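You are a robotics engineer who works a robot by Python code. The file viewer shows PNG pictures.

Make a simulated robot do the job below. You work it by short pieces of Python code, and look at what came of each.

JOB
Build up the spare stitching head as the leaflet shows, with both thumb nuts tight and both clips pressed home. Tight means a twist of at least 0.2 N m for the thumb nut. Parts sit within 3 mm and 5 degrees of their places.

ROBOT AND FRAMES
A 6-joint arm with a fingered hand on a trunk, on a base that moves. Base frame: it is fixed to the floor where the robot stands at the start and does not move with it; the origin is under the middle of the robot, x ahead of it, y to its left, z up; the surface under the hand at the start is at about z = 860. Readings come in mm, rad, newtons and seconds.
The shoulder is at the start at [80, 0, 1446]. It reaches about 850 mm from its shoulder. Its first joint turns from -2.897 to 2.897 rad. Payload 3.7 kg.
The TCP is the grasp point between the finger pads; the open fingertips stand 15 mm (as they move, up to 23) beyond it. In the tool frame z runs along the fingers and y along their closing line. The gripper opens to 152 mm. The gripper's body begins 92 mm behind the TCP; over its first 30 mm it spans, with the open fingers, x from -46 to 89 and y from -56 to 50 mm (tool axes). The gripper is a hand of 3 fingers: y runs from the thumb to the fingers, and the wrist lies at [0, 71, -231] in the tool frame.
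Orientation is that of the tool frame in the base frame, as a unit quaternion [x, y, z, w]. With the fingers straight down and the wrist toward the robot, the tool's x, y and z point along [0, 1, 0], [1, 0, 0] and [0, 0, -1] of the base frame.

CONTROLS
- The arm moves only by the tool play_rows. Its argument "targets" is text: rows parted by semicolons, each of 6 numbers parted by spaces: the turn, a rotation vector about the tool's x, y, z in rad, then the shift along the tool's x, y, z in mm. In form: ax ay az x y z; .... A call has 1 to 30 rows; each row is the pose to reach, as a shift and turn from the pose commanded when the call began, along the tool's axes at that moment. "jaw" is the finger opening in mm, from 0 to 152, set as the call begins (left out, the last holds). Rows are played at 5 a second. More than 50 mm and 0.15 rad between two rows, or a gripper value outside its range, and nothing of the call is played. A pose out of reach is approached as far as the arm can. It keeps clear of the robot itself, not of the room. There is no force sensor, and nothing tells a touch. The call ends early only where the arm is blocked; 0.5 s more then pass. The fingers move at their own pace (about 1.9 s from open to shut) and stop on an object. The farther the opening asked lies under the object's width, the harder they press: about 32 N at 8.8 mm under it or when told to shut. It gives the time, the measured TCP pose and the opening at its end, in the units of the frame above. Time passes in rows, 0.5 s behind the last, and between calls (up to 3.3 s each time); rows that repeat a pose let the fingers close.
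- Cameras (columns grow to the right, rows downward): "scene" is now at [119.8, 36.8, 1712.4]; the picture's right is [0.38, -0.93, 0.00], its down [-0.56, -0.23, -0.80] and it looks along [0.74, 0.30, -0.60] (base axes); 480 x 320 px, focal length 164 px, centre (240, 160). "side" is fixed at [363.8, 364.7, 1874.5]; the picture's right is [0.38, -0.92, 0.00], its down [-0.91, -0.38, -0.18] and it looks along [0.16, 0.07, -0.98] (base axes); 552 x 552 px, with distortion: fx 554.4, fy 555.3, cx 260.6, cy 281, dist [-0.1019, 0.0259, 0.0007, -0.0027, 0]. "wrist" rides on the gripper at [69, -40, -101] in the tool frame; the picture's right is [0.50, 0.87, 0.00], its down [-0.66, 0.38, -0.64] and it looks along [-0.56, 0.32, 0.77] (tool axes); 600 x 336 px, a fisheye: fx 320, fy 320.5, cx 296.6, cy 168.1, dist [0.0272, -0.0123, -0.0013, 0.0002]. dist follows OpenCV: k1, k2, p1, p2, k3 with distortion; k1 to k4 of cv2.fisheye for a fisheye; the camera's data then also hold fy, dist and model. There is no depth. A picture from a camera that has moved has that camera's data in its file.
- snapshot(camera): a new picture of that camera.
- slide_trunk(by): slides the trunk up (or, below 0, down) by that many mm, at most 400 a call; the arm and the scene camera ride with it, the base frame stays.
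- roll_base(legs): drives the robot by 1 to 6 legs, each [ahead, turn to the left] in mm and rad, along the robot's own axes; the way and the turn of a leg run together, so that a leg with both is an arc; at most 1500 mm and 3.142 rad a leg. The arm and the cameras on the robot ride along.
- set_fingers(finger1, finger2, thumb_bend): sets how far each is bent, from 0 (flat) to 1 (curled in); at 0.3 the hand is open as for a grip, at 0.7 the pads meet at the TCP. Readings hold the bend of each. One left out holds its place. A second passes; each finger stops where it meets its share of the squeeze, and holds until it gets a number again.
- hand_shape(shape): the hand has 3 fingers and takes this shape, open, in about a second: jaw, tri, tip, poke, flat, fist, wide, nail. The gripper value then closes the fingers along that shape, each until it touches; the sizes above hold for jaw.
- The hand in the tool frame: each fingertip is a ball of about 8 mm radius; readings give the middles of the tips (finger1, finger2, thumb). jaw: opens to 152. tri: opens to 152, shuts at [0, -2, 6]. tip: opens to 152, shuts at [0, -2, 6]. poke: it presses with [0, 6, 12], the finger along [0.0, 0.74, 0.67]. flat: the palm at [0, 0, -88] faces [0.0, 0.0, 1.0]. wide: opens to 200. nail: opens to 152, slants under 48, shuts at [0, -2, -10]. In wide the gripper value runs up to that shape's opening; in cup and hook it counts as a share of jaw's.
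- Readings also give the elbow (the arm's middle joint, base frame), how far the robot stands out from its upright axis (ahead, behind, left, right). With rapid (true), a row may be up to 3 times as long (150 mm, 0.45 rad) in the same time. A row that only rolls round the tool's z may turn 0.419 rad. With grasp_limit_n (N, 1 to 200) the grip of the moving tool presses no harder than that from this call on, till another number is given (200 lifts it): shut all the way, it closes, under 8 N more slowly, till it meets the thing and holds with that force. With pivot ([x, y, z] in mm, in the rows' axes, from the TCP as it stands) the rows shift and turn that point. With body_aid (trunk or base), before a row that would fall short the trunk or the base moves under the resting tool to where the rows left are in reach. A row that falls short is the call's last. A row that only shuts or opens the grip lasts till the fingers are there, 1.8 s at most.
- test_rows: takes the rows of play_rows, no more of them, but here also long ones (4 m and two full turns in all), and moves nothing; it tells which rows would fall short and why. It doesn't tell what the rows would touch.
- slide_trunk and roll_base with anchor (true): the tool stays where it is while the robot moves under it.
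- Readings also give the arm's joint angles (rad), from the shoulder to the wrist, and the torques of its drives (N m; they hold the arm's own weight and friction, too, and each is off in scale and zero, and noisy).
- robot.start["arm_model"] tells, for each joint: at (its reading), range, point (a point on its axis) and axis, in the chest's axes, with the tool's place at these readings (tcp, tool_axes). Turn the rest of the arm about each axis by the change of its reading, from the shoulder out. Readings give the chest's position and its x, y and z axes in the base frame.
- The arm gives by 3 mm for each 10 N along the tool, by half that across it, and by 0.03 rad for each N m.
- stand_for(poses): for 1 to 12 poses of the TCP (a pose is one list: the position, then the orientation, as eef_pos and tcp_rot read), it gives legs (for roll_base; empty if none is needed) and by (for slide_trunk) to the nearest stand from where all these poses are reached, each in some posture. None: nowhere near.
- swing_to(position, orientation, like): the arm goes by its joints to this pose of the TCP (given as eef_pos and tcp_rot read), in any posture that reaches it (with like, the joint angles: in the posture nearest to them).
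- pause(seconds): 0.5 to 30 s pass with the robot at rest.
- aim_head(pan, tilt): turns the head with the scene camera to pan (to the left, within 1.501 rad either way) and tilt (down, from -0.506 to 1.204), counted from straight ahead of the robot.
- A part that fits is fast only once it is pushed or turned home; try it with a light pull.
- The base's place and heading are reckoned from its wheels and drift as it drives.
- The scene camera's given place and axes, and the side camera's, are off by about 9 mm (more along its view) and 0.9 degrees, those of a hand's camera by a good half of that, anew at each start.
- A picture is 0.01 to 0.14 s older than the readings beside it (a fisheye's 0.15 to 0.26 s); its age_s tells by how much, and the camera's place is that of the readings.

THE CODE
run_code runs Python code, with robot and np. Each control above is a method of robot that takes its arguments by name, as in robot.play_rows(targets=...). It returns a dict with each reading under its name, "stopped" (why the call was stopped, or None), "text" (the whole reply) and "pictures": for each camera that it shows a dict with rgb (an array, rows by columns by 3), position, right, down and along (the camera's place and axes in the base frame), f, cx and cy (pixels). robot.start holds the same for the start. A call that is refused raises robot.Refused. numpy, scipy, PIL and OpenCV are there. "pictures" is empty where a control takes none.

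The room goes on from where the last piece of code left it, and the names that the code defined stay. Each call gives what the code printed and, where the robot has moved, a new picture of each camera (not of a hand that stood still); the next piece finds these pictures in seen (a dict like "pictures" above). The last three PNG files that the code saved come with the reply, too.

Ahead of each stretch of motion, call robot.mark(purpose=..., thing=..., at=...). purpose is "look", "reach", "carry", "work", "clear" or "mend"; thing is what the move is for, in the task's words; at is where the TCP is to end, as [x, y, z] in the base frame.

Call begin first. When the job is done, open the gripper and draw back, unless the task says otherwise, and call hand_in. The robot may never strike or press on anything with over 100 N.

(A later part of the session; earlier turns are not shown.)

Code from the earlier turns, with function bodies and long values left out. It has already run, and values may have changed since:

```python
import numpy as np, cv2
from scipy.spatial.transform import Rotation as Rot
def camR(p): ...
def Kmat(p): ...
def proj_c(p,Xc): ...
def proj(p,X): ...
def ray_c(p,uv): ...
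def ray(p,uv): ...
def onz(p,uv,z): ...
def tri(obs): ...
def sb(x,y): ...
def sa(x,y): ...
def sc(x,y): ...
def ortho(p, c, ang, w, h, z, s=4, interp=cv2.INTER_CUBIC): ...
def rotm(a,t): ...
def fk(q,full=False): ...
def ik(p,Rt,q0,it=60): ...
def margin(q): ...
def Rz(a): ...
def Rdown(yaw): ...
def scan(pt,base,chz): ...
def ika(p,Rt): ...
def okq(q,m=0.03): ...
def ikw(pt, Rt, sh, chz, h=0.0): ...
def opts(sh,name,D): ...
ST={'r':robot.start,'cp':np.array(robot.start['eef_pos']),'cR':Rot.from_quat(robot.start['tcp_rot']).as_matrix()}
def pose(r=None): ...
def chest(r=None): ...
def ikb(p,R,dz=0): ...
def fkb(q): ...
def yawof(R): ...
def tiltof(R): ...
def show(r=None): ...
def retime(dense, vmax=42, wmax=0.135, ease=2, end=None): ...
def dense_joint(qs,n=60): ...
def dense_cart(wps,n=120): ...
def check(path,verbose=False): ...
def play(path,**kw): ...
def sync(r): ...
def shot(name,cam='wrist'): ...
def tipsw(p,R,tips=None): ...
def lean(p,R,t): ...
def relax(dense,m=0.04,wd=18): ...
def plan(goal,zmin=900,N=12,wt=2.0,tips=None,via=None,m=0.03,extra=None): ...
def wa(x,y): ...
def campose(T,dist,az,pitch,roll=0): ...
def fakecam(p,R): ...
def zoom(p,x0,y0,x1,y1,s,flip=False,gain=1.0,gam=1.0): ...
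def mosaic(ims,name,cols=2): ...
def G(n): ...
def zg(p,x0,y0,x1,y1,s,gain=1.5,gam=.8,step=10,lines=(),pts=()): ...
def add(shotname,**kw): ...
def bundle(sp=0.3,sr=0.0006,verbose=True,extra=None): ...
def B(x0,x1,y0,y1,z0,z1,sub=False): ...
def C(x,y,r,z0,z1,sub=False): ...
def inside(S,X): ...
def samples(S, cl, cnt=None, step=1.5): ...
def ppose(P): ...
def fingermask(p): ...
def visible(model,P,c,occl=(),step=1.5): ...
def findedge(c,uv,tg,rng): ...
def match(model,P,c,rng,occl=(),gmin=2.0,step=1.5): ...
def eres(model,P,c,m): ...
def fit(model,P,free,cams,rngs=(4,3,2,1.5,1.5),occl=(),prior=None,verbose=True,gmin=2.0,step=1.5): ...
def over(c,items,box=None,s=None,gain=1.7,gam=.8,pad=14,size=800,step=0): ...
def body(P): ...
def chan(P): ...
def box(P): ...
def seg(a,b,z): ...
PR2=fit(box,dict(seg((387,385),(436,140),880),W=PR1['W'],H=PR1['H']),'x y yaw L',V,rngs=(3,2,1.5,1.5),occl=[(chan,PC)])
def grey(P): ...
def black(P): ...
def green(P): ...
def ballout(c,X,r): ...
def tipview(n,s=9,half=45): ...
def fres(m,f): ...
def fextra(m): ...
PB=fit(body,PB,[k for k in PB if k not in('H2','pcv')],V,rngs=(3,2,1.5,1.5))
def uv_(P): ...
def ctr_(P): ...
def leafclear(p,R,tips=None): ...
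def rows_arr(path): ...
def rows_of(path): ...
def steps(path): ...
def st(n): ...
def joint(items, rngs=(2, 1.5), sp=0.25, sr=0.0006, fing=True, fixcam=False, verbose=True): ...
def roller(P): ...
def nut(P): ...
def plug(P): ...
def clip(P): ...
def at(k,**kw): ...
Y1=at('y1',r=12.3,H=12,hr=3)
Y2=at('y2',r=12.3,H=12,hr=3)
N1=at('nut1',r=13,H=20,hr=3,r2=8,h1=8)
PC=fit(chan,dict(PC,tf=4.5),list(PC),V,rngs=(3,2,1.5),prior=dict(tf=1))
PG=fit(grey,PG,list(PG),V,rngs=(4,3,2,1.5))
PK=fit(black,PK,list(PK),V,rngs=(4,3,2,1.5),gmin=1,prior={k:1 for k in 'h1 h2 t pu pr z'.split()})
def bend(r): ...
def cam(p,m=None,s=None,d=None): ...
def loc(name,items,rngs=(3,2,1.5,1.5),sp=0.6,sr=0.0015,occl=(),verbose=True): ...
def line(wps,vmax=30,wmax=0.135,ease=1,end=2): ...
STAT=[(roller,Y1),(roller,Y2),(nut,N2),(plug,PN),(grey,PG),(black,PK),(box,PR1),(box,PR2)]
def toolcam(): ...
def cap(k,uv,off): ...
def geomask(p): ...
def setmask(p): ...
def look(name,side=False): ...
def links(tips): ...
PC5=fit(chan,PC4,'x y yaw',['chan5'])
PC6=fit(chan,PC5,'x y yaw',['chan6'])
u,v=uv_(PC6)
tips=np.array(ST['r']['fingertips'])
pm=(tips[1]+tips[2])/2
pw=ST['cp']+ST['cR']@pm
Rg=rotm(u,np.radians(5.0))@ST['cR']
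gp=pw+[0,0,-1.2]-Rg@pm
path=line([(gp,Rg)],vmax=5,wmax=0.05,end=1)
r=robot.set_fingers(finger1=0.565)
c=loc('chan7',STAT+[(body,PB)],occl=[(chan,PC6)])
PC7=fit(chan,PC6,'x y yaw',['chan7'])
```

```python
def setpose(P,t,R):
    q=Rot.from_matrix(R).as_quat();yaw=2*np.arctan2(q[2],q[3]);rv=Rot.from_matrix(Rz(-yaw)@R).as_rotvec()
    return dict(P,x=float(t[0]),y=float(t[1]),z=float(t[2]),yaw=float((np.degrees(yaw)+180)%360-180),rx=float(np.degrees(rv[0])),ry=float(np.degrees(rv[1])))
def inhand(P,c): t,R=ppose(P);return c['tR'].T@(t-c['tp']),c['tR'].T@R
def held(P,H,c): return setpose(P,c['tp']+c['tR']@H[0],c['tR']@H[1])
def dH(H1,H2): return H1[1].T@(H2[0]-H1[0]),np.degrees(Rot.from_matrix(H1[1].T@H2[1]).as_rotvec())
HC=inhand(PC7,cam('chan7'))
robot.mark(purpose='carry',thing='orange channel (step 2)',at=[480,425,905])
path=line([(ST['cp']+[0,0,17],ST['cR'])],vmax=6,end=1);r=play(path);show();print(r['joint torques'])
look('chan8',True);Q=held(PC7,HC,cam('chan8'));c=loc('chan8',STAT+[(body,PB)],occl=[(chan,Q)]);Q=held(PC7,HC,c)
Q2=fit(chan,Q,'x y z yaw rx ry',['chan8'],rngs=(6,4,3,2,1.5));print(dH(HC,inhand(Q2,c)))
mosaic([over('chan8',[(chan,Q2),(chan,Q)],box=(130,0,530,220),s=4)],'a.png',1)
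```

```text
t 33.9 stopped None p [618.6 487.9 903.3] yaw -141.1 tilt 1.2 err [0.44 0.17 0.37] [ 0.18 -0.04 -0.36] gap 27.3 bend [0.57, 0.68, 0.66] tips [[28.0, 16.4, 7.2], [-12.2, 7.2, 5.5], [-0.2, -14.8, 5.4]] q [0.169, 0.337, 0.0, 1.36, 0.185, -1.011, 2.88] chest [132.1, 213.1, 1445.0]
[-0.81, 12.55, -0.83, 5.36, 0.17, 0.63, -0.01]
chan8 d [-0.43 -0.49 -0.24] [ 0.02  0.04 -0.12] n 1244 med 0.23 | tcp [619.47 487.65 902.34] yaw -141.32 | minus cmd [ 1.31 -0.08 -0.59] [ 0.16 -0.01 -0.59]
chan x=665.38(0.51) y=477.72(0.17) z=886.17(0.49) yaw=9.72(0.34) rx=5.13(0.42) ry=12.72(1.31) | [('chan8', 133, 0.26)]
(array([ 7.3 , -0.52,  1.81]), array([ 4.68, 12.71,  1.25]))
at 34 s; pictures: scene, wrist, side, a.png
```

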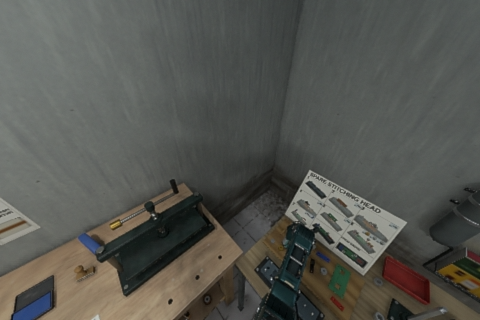

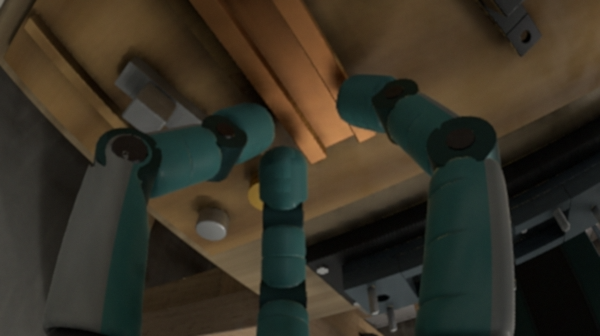

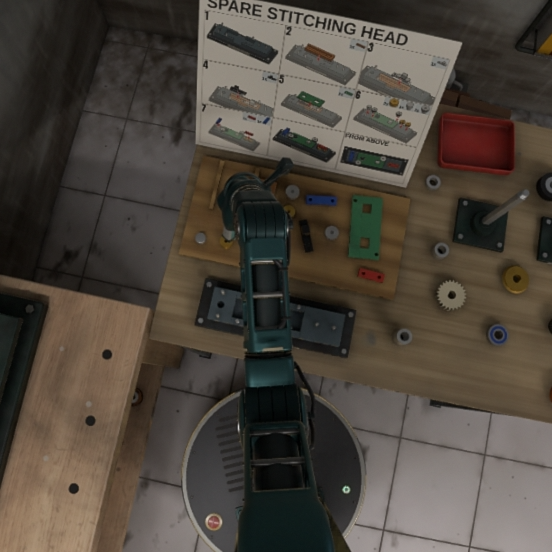

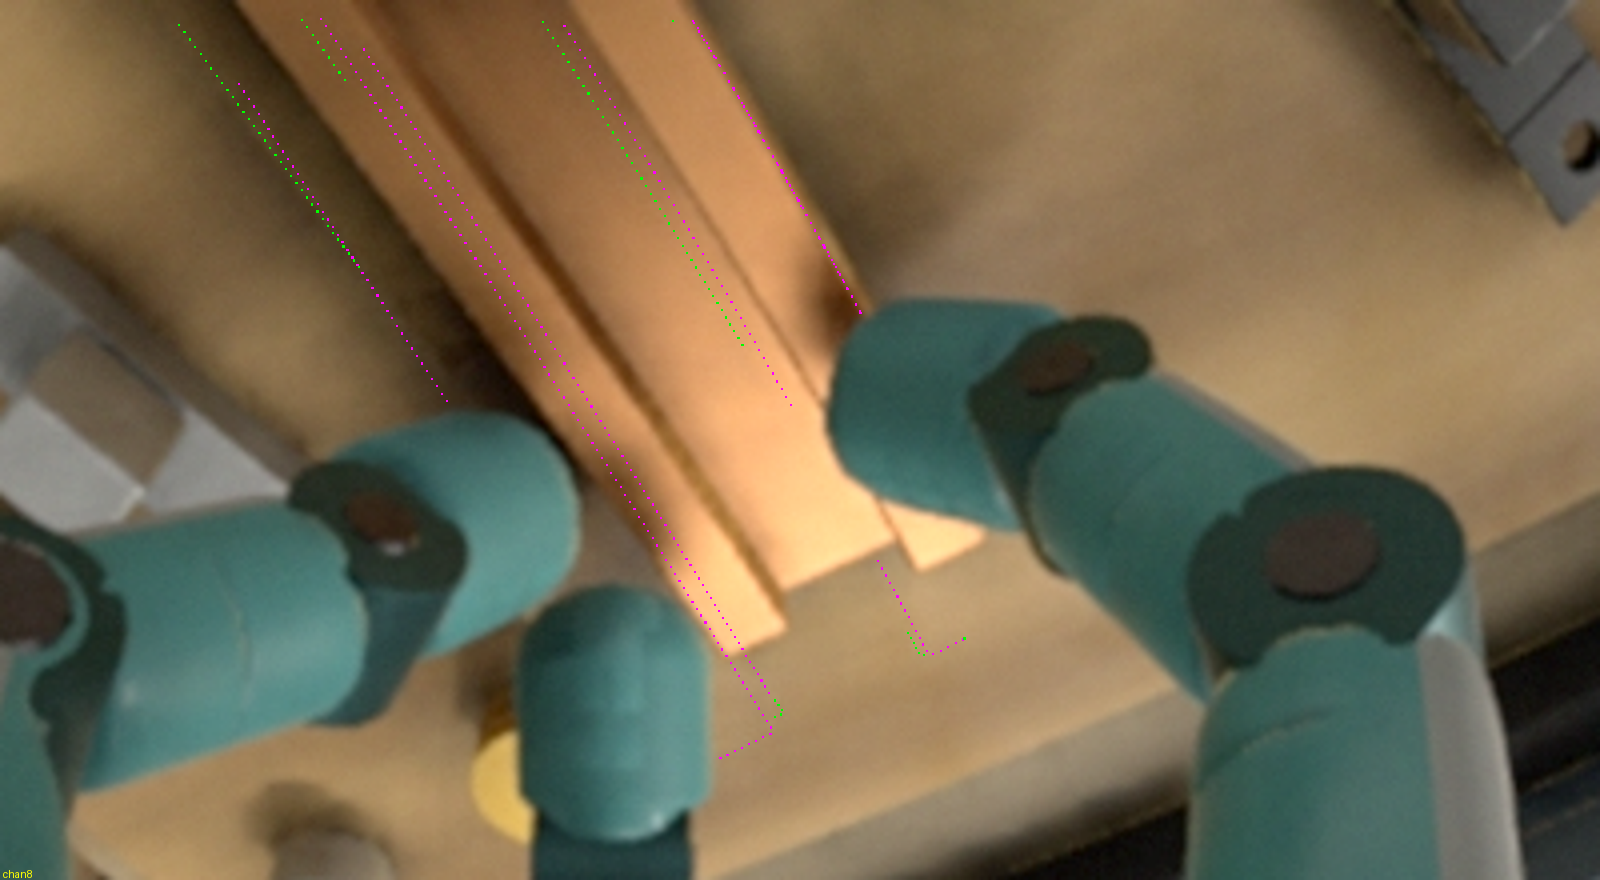

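```python
c=loc('chan8',STAT+[(body,PB)],occl=[(chan,PC7)])
PC8=fit(chan,PC7,'x y yaw',['chan8'],rngs=(6,4,3,2,1.5));print({k:round(PC8[k]-PC7[k],2) for k in('x','y','yaw')})
print((tipsw(c['tp'],c['tR'])-ctr_(PC8))@ppose(PC8)[1])
u,v=uv_(PC8);Rc_=ppose(PC8)[1]
for n,Q in [('rib',PR2),('y1',Y1),('y2',Y2),('n1',N1),('black',PK),('grey',PG)]: print(n,(ctr_(Q)-ctr_(PC8))@Rc_)
print('tray front',(onz(cam('side0'),[sb(47,570),sb(1113,795)],868.7)-ctr_(PC8))@Rc_)
for sh in (38,50):
    pt=ctr_(PC8)-sh*u+21*v+[0,0,15.5];print(sh,pt)
    for dz in range(-70,21,10):
        qs=[ikb(pt+[0,0,h],Rdown(np.radians(PC8['yaw']-30)),dz) for h in(0,15,30)]
        print('  ',1445+dz,[None if q is None else (round(q[3],2),round(margin(q),3)) for q in qs])
mosaic([over('chan8',[(chan,PC8)],box=(130,0,530,220),s=4)],'a.png',1)
```

```text
chan8 d [-0.42 -0.56 -0.21] [ 0.04  0.03 -0.14] n 1292 med 0.23 | tcp [619.48 487.58 902.37] yaw -141.34 | minus cmd [ 1.32 -0.15 -0.56] [ 0.18 -0.02 -0.61]
chan x=657.16(0.16) y=476.94(0.04) yaw=9.46(0.06) | [('chan8', 244, 0.17)]
{'x': 0.73, 'y': 0.72, 'yaw': 0.96}
[[-36.06 -15.6   25.87]
 [-47.65  23.93  28.36]
 [-22.6   24.19  28.51]]
rib [35.94 23.16 -0.33]
y1 [ 10.97 -52.12  -0.01]
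y2 [-71.41  48.6   -0.23]
n1 [ 47.69 -50.95  -0.33]
black [-26.53 -94.31   0.44]
grey [-5.14 61.37  0.28]
tray front [[-112.67  128.97    0.07]
 [-105.08 -276.7     0.07]]
38 [616.23 491.41 884.13]
   1375 [(np.float64(0.74), np.float64(-0.012)), (np.float64(0.82), np.float64(-0.072)), (np.float64(0.89), np.float64(-0.126))]
   1385 [(np.float64(0.67), np.float64(0.033)), (np.float64(0.77), np.float64(-0.033)), (np.float64(0.84), np.float64(-0.091))]
   1395 [(np.float64(0.6), np.float64(0.085)), (np.float64(0.71), np.float64(0.01)), (np.float64(0.79), np.float64(-0.053))]
   1405 [(np.float64(0.49), np.float64(0.15)), (np.float64(0.64), np.float64(0.058)), (np.float64(0.74), np.float64(-0.012))]
   1415 [(np.float64(0.25), np.float64(0.212)), (np.float64(0.55), np.float64(0.115)), (np.float64(0.67), np.float64(0.033))]
   1425 [None, (np.float64(0.42), np.float64(0.194)), (np.float64(0.6), np.float64(0.085))]
   1435 [None, None, (np.float64(0.49), np.float64(0.15))]
   1445 [None, None, (np.float64(0.25), np.float64(0.212))]
   1455 [None, None, None]
   1465 [None, None, None]
50 [604.39 489.44 884.13]
   1375 [(np.float64(0.86), np.float64(-0.064)), (np.float64(0.93), np.float64(-0.117)), (np.float64(0.99), np.float64(-0.167))]
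   1385 [(np.float64(0.81), np.float64(-0.025)), (np.float64(0.89), np.float64(-0.082)), (np.float64(0.95), np.float64(-0.134))]
   1395 [(np.float64(0.75), np.float64(0.017)), (np.float64(0.84), np.float64(-0.045)), (np.float64(0.91), np.float64(-0.1))]
   1405 [(np.float64(0.69), np.float64(0.064)), (np.float64(0.78), np.float64(-0.005)), (np.float64(0.86), np.float64(-0.064))]
   1415 [(np.float64(0.6), np.float64(0.117)), (np.float64(0.72), np.float64(0.04)), (np.float64(0.81), np.float64(-0.025))]
   1425 [(np.float64(0.49), np.float64(0.185)), (np.float64(0.65), np.float64(0.089)), (np.float64(0.75), np.float64(0.017))]
   1435 [None, (np.float64(0.55), np.float64(0.149)), (np.float64(0.69), np.float64(0.064))]
   1445 [None, (np.float64(0.42), np.float64(0.231)), (np.float64(0.6), np.float64(0.117))]
   1455 [None, None, (np.float64(0.49), np.float64(0.185))]
   1465 [None, None, None]
at 34 s; pictures: a.png
```

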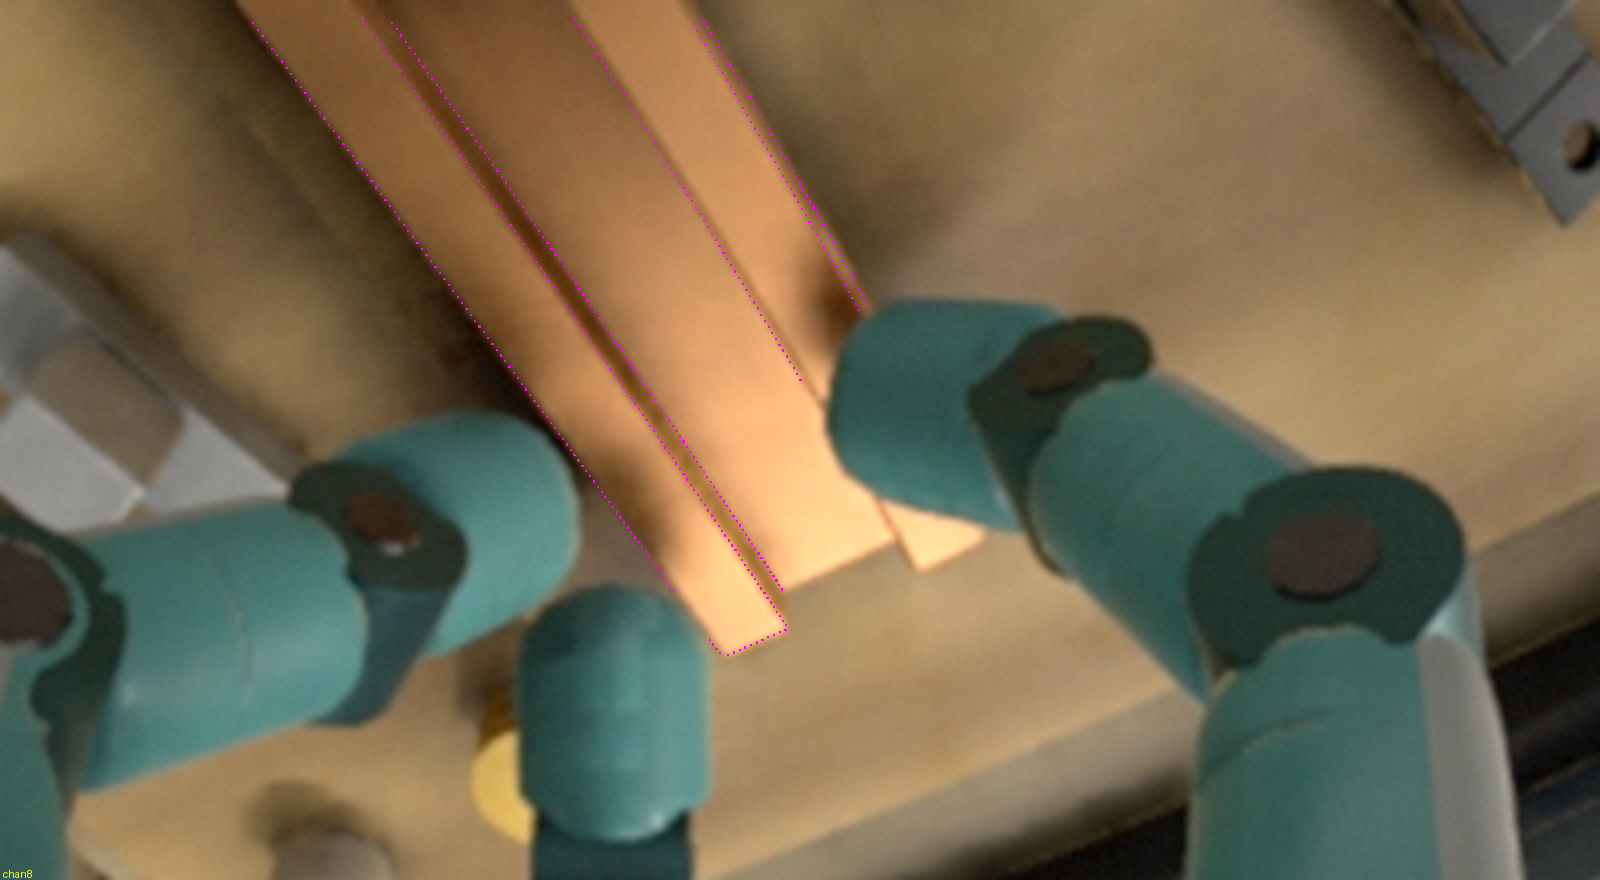

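```python
u,v=uv_(PC8);Rg=Rdown(np.radians(PC8['yaw']-150+0.4))
gp=ctr_(PC8)-34.5*u+22.3*v+[0,0,9.9+6.2]
robot.mark(purpose='mend',thing='orange channel (step 2)',at=gp.round().tolist())
r=robot.set_fingers(finger1=0.475,finger2=0.692,thumb_bend=0.692);ST['r']=r;show()
path=line([(gp+0.8*v+[0,0,9],Rg),(gp,Rg)],vmax=6,end=1);print(len(path),check(path))
r=play(path,grasp_limit_n=30);show()
look('chan9');c=loc('chan9',STAT+[(body,PB)],occl=[(chan,PC8)]);PC9=fit(chan,PC8,'x y yaw',['chan9'])
print((tipsw(c['tp'],c['tR'])-ctr_(PC9))@ppose(PC9)[1])
mosaic([over('chan9',[(chan,PC9)],box=(130,0,530,220),s=4)],'a.png',1)
```

```text
t 35.1 stopped None p [619.2 487.9 902.1] yaw -141.1 tilt 1.1 err [ 1.04  0.17 -0.83] [ 0.08  0.01 -0.35] gap 42.2 bend [0.47, 0.69, 0.69] tips [[43.2, 26.0, 7.4], [-8.9, 4.9, 7.4], [0.9, -10.3, 7.0]] q [0.169, 0.337, 0.0, 1.354, 0.187, -1.007, 2.88] chest [132.1, 213.1, 1444.9]
5 0.12406519313618691
t 36.5 stopped None p [619.3 493.9 886.1] yaw -140.7 tilt 0.4 err [-0.17  0.63  1.37] [-0.35 -0.21 -0.53] gap 42.5 bend [0.47, 0.69, 0.68] tips [[45.0, 25.7, 7.0], [-9.1, 4.7, 5.5], [-0.2, -9.9, 5.8]] q [0.145, 0.358, 0.0, 1.264, 0.162, -0.941, 2.88] chest [130.1, 212.4, 1445.9]
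chan9 d [ 0.36 -0.24  1.01] [ 0.08  0.04 -0.18] n 1069 med 0.24 | tcp [619.78 493.23 885.17] yaw -140.78 | minus cmd [ 0.31 -0.04  0.44] [-0.2  -0.19 -0.63]
chan x=657.18(0.12) y=476.93(0.03) yaw=9.48(0.05) | [('chan9', 321, 0.15)]
[[-34.18 -29.61   9.74]
 [-42.79  27.79  10.99]
 [-25.69  27.3   10.74]]
at 36 s; pictures: scene, wrist, side, a.png
```

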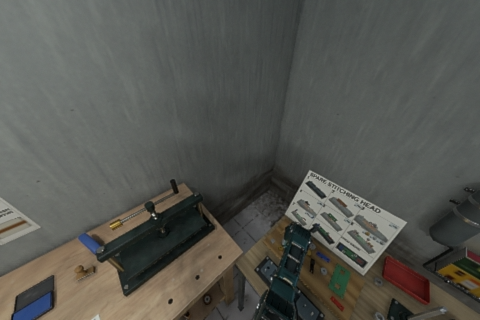

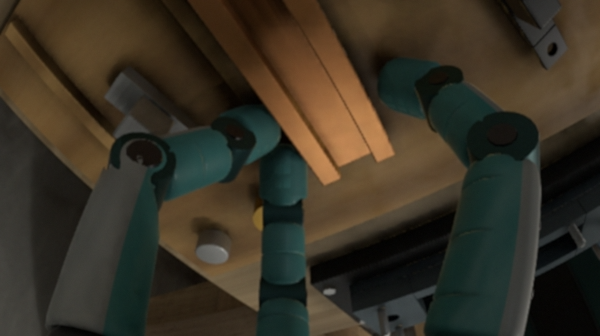

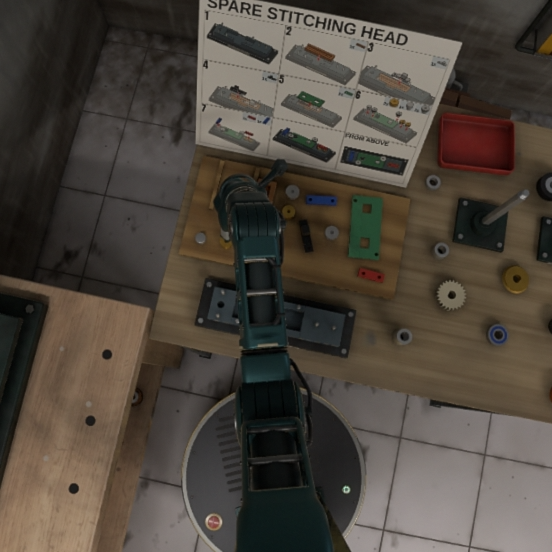

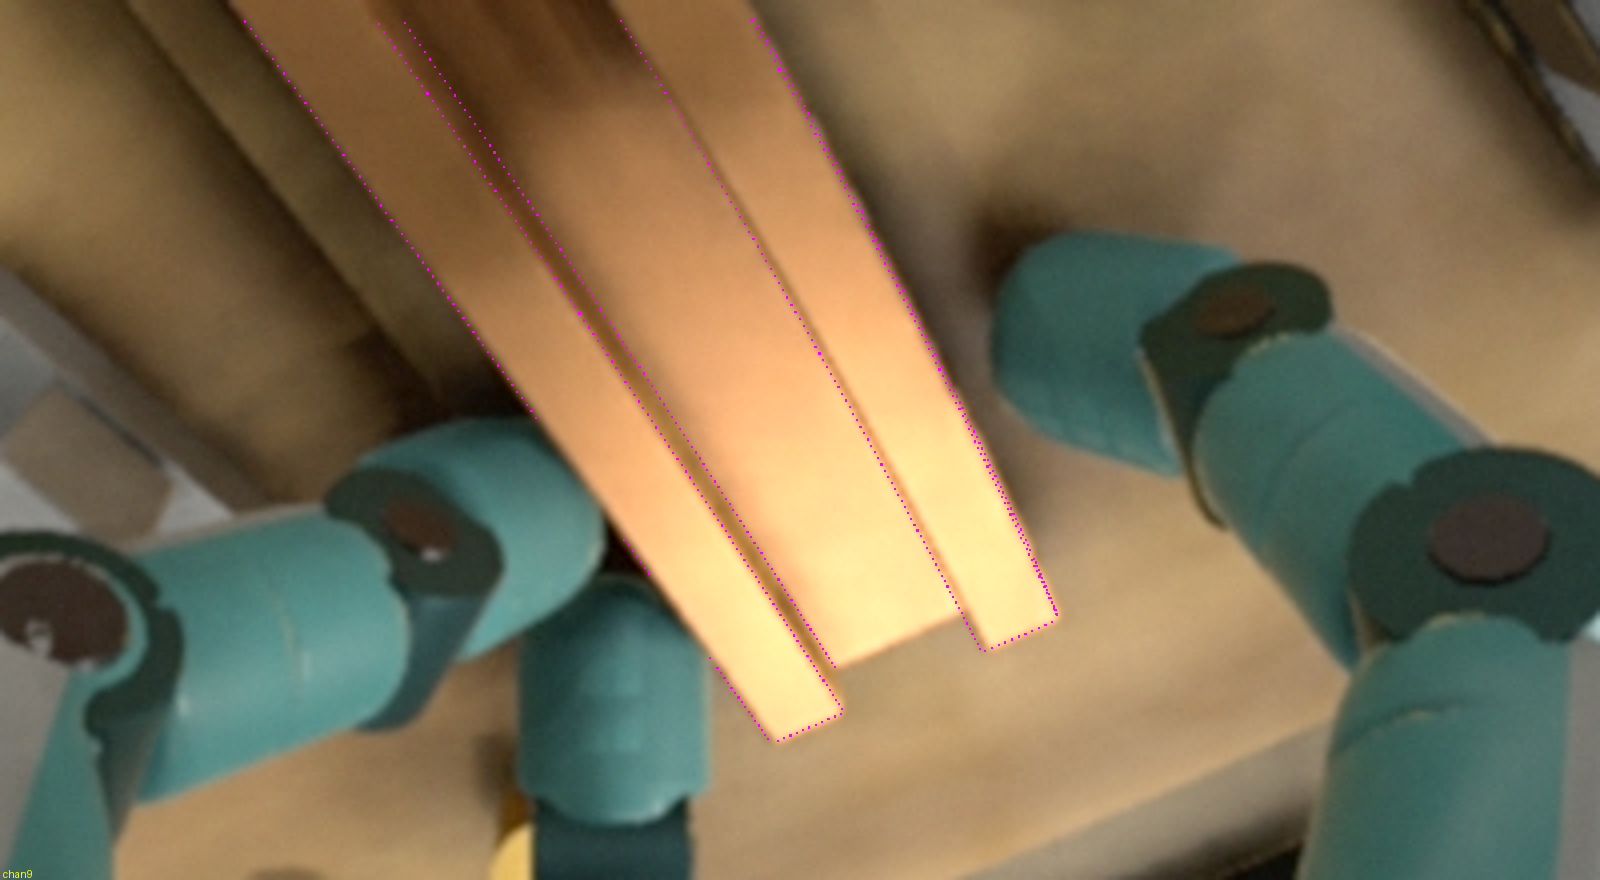

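```python
u,v=uv_(PC9)
r=play([(ST['cp']-2.2*v+[0,0,0.2],ST['cR'])])
r=robot.set_fingers(finger1=0.55);ST['r']=r;show();print(r['joint torques'])
p0=ST['cp'].copy()
path=line([(p0-15*u-4*v+[0,0,0.4],ST['cR']),(p0-34*u-6*v+[0,0,0.4],ST['cR'])],vmax=9,end=1);print(len(path),check(path))
r=play(path);show();print(r['joint torques'])
look('chan10');Q=dict(PC9);Q['x'],Q['y']=(ctr_(PC9)-34*u-5.5*v)[:2]
c=loc('chan10',STAT+[(body,PB)],occl=[(chan,Q)]);PC10=fit(chan,Q,'x y yaw',['chan10'],rngs=(6,4,3,2,1.5))
print((tipsw(c['tp'],c['tR'])-ctr_(PC10))@ppose(PC10)[1])
mosaic([over('chan10',[(chan,PC10)]+STAT,box=(130,0,530,220),s=4)],'a.png',1)
```

```text
t 38.5 stopped None p [620.  491.9 887.6] yaw -140.6 tilt 0.3 err [0.17 0.8  2.67] [-0.2  -0.16 -0.42] gap 33.6 bend [0.52, 0.68, 0.69] tips [[36.0, 20.8, 6.8], [-10.1, 5.0, 7.3], [-0.1, -10.5, 6.6]] q [0.152, 0.354, 0.0, 1.272, 0.168, -0.948, 2.873] chest [130.5, 212.5, 1446.1]
[0.1, 9.62, -1.06, 3.66, 0.02, 0.55, -0.21]
5 0.1179226000266036
t 40.0 stopped None p [589.1 478.3 886.3] yaw -140.6 tilt 0.3 err [ 1.82 -1.28  0.97] [-0.2  -0.16 -0.42] gap 34.0 bend [0.52, 0.69, 0.69] tips [[37.0, 20.7, 7.0], [-9.2, 5.0, 5.5], [-0.1, -11.7, 5.7]] q [0.143, 0.246, 0.0, 1.435, 0.157, -0.998, 2.89] chest [131.3, 213.2, 1444.8]
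[-0.86, 8.55, -0.78, 4.2, 0.14, -0.11, 0.18]
chan10 d [0.77 1.74 0.24] [ 0.19 -0.03 -0.07] n 1109 med 0.34 | tcp [590.28 479.06 885.86] yaw -140.54 | minus cmd [ 3.   -0.52  0.53] [-0.07 -0.3  -0.39]
chan x=627.87(0.11) y=465.59(0.03) yaw=8.88(0.06) | [('chan10', 279, 0.18)]
[[-34.02 -23.3   10.32]
 [-44.02  24.47  11.67]
 [-25.01  25.13  11.57]]
at 40 s; pictures: scene, wrist, side, a.png
```

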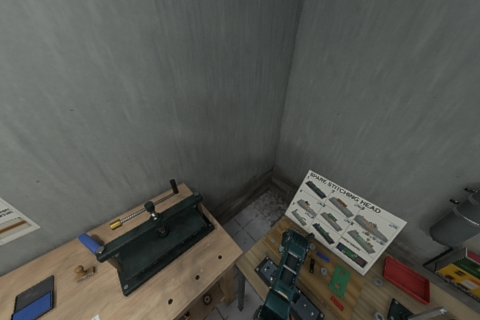

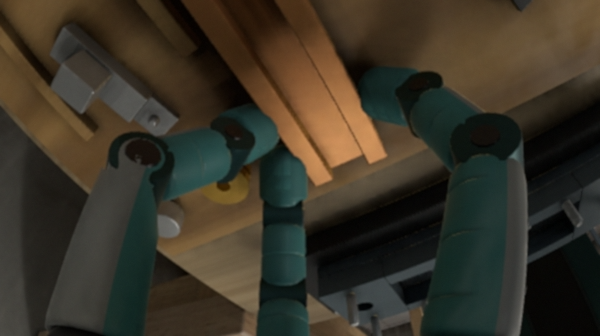

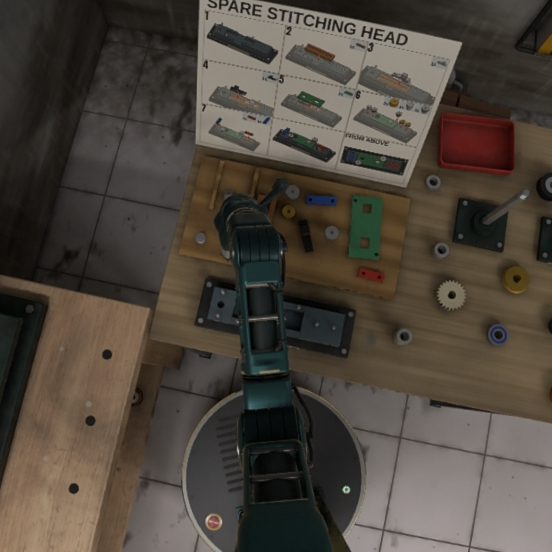

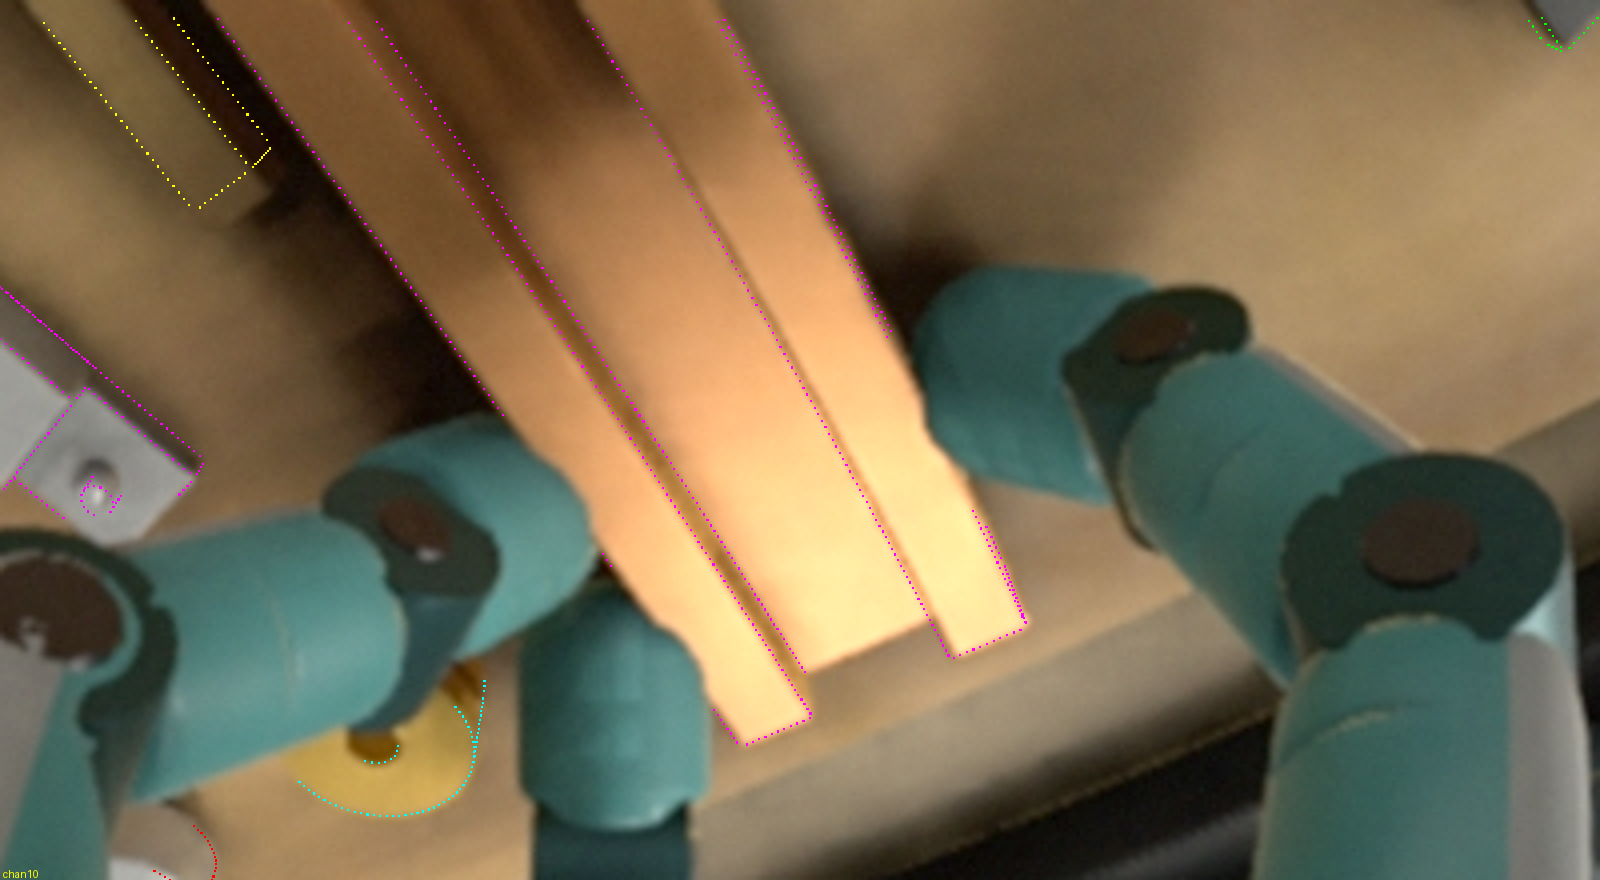

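```python
u,v=uv_(PC10);p0=ST['cp'].copy()
r=play(line([(p0-7.5*u-1.0*v+[0,0,0.6],ST['cR'])],vmax=5,end=1));show()
r=robot.set_fingers(finger1=0.48);ST['r']=r;show()
look('chan11');Q=dict(PC10);Q['x'],Q['y']=(ctr_(PC10)-8*u-1*v)[:2]
PR2['L']+=3;PR2['x']-=1.5;PR2['y']-=0.27
c=loc('chan11',STAT+[(body,PB)],occl=[(chan,Q)]);PC11=fit(chan,Q,'x y yaw',['chan11'],rngs=(6,4,3,2,1.5))
print((tipsw(c['tp'],c['tR'])-ctr_(PC11))@ppose(PC11)[1],(ctr_(PR2)-ctr_(PC11))@ppose(PC11)[1],PR2['L']/2)
mosaic([over('chan11',[(chan,PC11)]+STAT,box=(130,0,530,220),s=4)],'a.png',1)
```

```text
t 41.1 stopped None p [582.1 477.9 887.3] yaw -140.6 tilt 0.3 err [2.07 0.46 1.37] [-0.31  0.15 -0.42] gap 34.2 bend [0.52, 0.69, 0.68] tips [[37.0, 20.7, 7.0], [-10.4, 6.2, 6.6], [-0.1, -11.7, 5.7]] q [0.14, 0.22, 0.0, 1.471, 0.152, -1.012, 2.899] chest [131.3, 213.3, 1444.8]
t 42.4 stopped None p [580.2 475.9 886.5] yaw -140.6 tilt 0.3 err [ 0.17 -1.54  0.57] [-0.31  0.15 -0.42] gap 34.2 bend [0.52, 0.68, 0.69] tips [[37.0, 20.7, 7.0], [-11.1, 5.8, 6.2], [-0.2, -10.7, 7.1]] q [0.138, 0.22, 0.0, 1.473, 0.15, -1.014, 2.901] chest [130.8, 212.9, 1444.8]
chan11 d [ 0.11 -0.43 -1.24] [ 0.02  0.05 -0.14] n 1026 med 0.28 | tcp [579.71 475.89 885.36] yaw -140.70 | minus cmd [-0.32 -1.54 -0.57] [-0.31  0.1  -0.55]
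chan x=618.04(0.11) y=461.89(0.03) yaw=9.74(0.05) | [('chan11', 276, 0.16)]
[[-35.18 -22.14   9.94]
 [-45.95  27.05  10.52]
 [-26.22  25.71   9.58]] [75.64 31.19 -0.33] 49.41676412746754
at 42 s; pictures: scene, wrist, side, a.png
```

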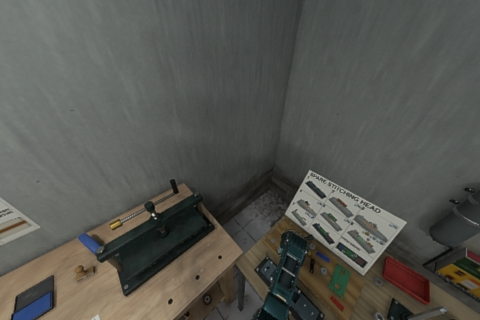

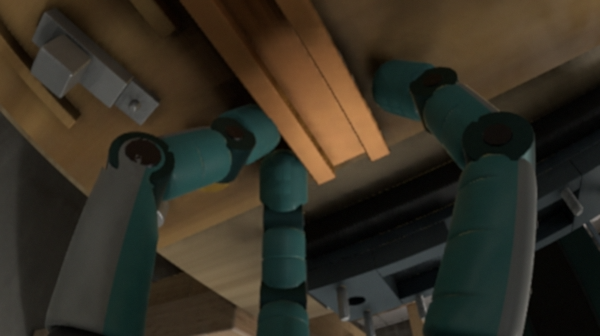

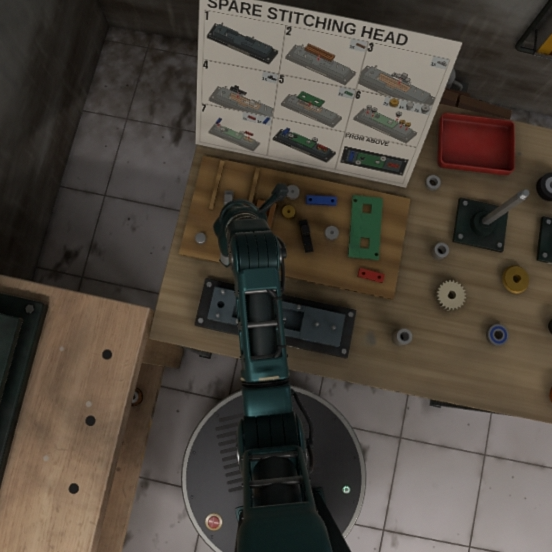

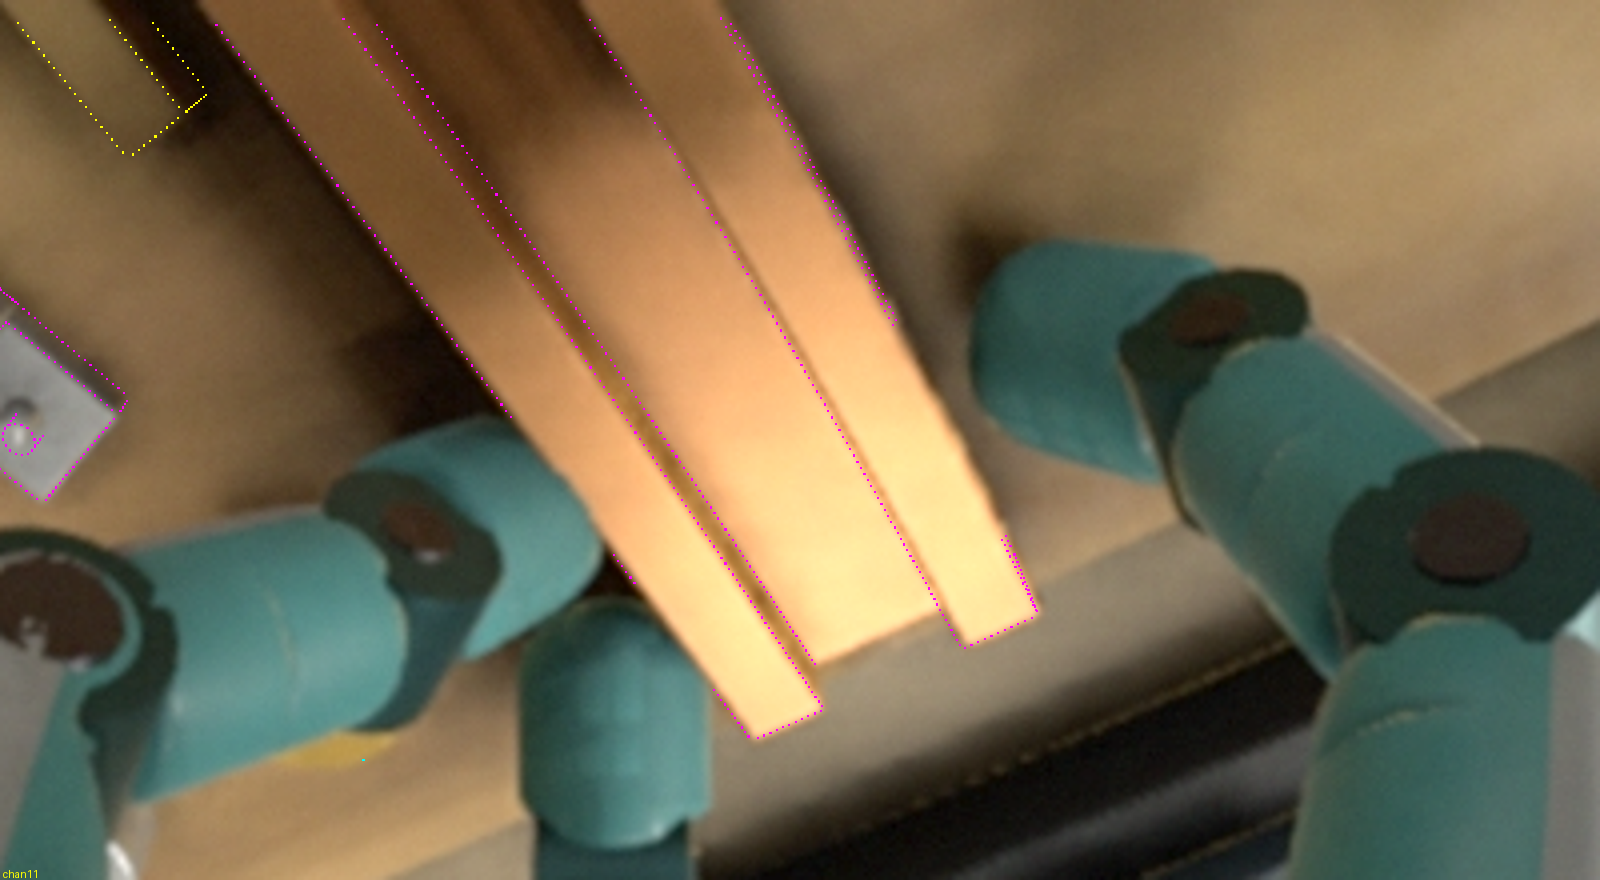

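```python
u,v=uv_(PC11);p0=ST['cp'].copy();Rg=Rdown(np.radians(PC11['yaw']-150+0.4))
gp=ctr_(PC11)+0.6*u+20.9*v+[0,0,10.0+6.4];print(gp,p0)
robot.mark(purpose='reach',thing='orange channel (step 2)',at=gp.round().tolist())
path=line([(p0+6*u+1.6*v+[0,0,1.5],Rg),(gp-6*u+1.8*v+[0,0,2],Rg),(gp,Rg)],vmax=9,end=2);print(len(path),check(path))
r=play(path);show();print(r['joint torques'])
look('chan12');c=loc('chan12',STAT+[(body,PB)],occl=[(chan,PC11)]);PC12=fit(chan,PC11,'x y yaw',['chan12'],rngs=(4,3,2,1.5))
print((tipsw(c['tp'],c['tR'])-ctr_(PC12))@ppose(PC12)[1])
mosaic([over('chan12',[(chan,PC12)]+STAT,box=(130,0,530,260),s=4)],'a.png',1)
```

```text
[615.1  482.59 885.03] [580.03 477.44 885.93]
6 0.11500099155593135
t 44.1 stopped None p [614.  483.4 885.5] yaw -140.1 tilt 0.2 err [-1.1   0.81  0.47] [-0.15 -0.06 -0.19] gap 40.8 bend [0.48, 0.69, 0.69] tips [[42.6, 24.8, 5.8], [-8.2, 5.1, 5.6], [0.3, -9.8, 5.7]] q [0.168, 0.328, 0.0, 1.309, 0.187, -0.965, 2.845] chest [129.9, 213.9, 1444.8]
[0.09, 10.76, -1.09, 4.47, -0.24, 0.63, -0.32]
chan12 d [-0.98  0.78 -0.25] [-0.03  0.04 -0.19] n 1195 med 0.25 | tcp [614.3  482.16 885.05] yaw -140.24 | minus cmd [-0.8  -0.43  0.02] [-0.18  0.02 -0.38]
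chan x=617.65(0.07) y=462.38(0.02) yaw=8.87(0.04) | [('chan12', 474, 0.18)]
[[  0.32 -29.25  10.76]
 [ -8.85  24.46  10.81]
 [  8.3   24.81  10.69]]
at 44 s; pictures: scene, wrist, side, a.png
```

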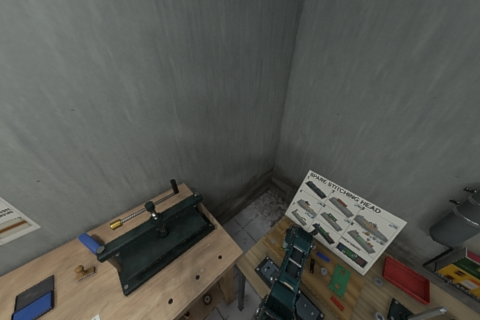

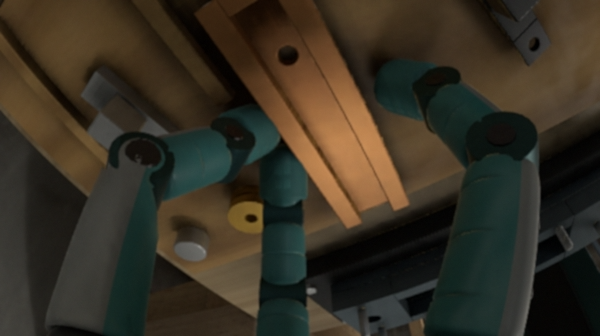

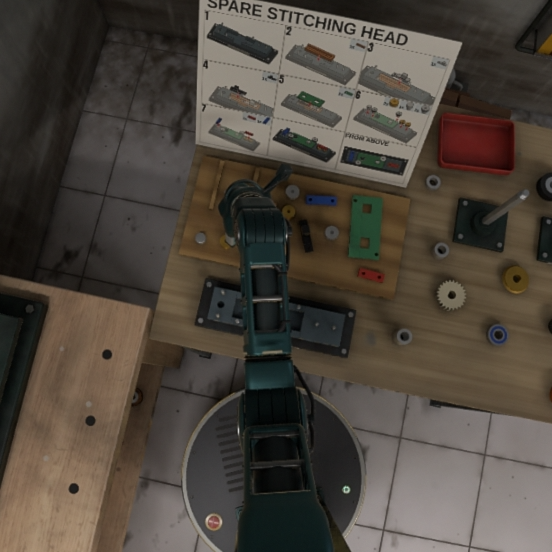

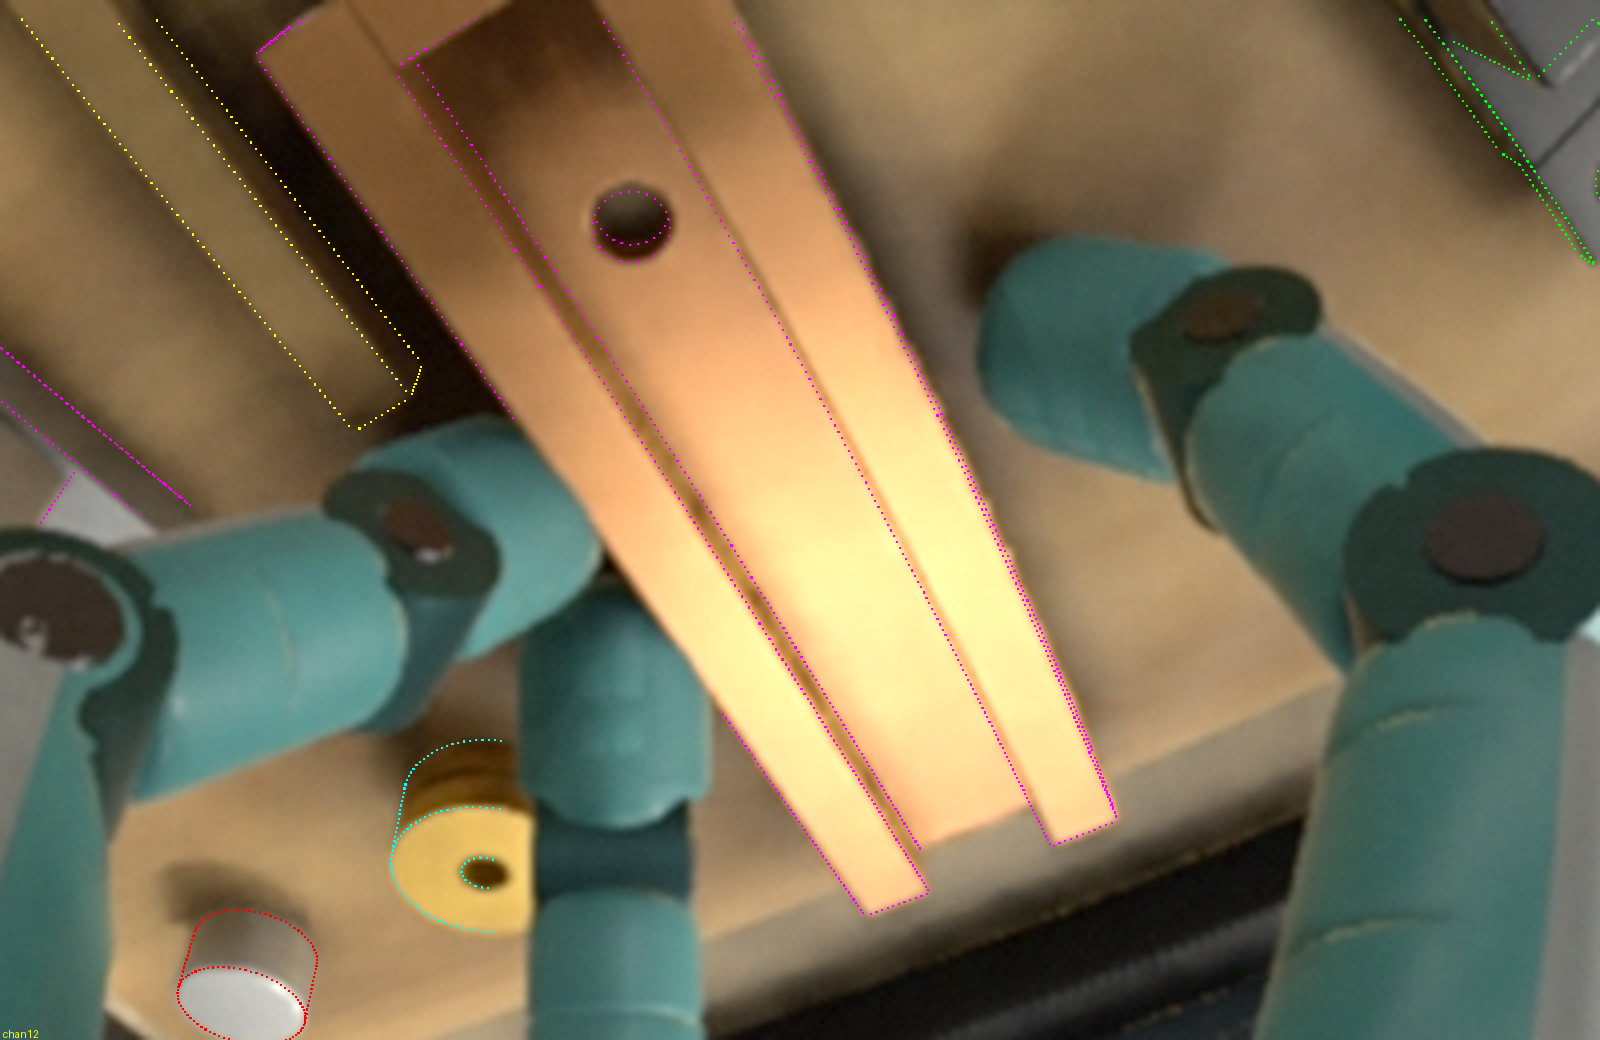

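```python
r=play([(ST['cp']+[0,0,-0.9],ST['cR'])])
r=robot.set_fingers(finger1=0.555);ST['r']=r;show();print(r['joint torques'])
look('chan13');c=loc('chan13',STAT+[(body,PB)],occl=[(chan,PC12)]);PC13=fit(chan,PC12,'x y yaw',['chan13'],rngs=(4,3,2,1.5))
print((tipsw(c['tp'],c['tR'])-ctr_(PC13))@ppose(PC13)[1]);HC=inhand(PC13,c)
robot.mark(purpose='carry',thing='orange channel (step 2)',at=[501,392,900])
r=play(line([(ST['cp']+[0,0,18],ST['cR'])],vmax=6,end=1));show();print(r['joint torques'])
look('chan14',True);Q=held(PC13,HC,cam('chan14'));c=loc('chan14',STAT+[(body,PB)],occl=[(chan,Q)]);Q=held(PC13,HC,c)
Q2=fit(chan,Q,'x y z yaw rx ry',['chan14'],rngs=(6,4,3,2,1.5));print(dH(HC,inhand(Q2,c)))
mosaic([over('chan14',[(chan,Q2),(chan,Q)],box=(130,0,530,260),s=4)],'a.png',1)
```

```text
t 45.7 stopped None p [617.1 481.  887.3] yaw -140.1 tilt 0.6 err [ 2.   -1.59  3.17] [-0.51 -0.27 -0.19] gap 33.3 bend [0.52, 0.68, 0.7] tips [[36.7, 20.8, 7.5], [-9.4, 5.1, 7.6], [0.3, -10.9, 7.2]] q [0.169, 0.332, 0.0, 1.306, 0.182, -0.963, 2.845] chest [130.1, 213.4, 1444.7]
[-1.22, 10.36, -0.9, 2.46, 0.25, 0.25, 0.04]
chan13 d [ 0.25  0.92 -0.26] [ 0.04  0.02 -0.16] n 1199 med 0.25 | tcp [616.84 481.11 885.78] yaw -140.31 | minus cmd [ 1.74 -1.48  1.65] [-0.35 -0.27 -0.45]
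chan x=618.02(0.07) y=461.81(0.02) yaw=9.15(0.04) | [('chan13', 456, 0.19)]
[[  2.66 -22.99   9.93]
 [ -7.24  24.69   9.48]
 [ 11.47  24.47   9.94]]
t 47.0 stopped None p [614.3 482.5 901.1] yaw -140.0 tilt 0.2 err [-0.8  -0.09 -1.03] [-0.06  0.15 -0.09] gap 33.9 bend [0.52, 0.69, 0.68] tips [[37.1, 21.0, 7.7], [-9.2, 6.4, 6.6], [0.3, -10.8, 5.8]] q [0.169, 0.325, 0.0, 1.375, 0.182, -1.028, 2.859] chest [132.2, 213.8, 1445.4]
[-0.69, 14.73, -0.79, 6.62, 0.25, 0.92, -0.02]
chan14 d [-0.31  0.06 -0.99] [ 0.16 -0.06 -0.08] n 1328 med 0.26 | tcp [615.34 482.13 900.85] yaw -140.23 | minus cmd [ 0.24 -0.45 -1.28] [-0.12  0.08 -0.37]
chan x=616.58(0.07) y=463.79(0.07) z=882.96(0.20) yaw=9.17(0.08) rx=1.33(0.28) ry=2.11(0.22) | [('chan14', 458, 0.21)]
(array([ 0.28,  0.85, -0.67]), array([ 1.05,  1.8 , -0.06]))
at 47 s; pictures: scene, wrist, side, a.png
```

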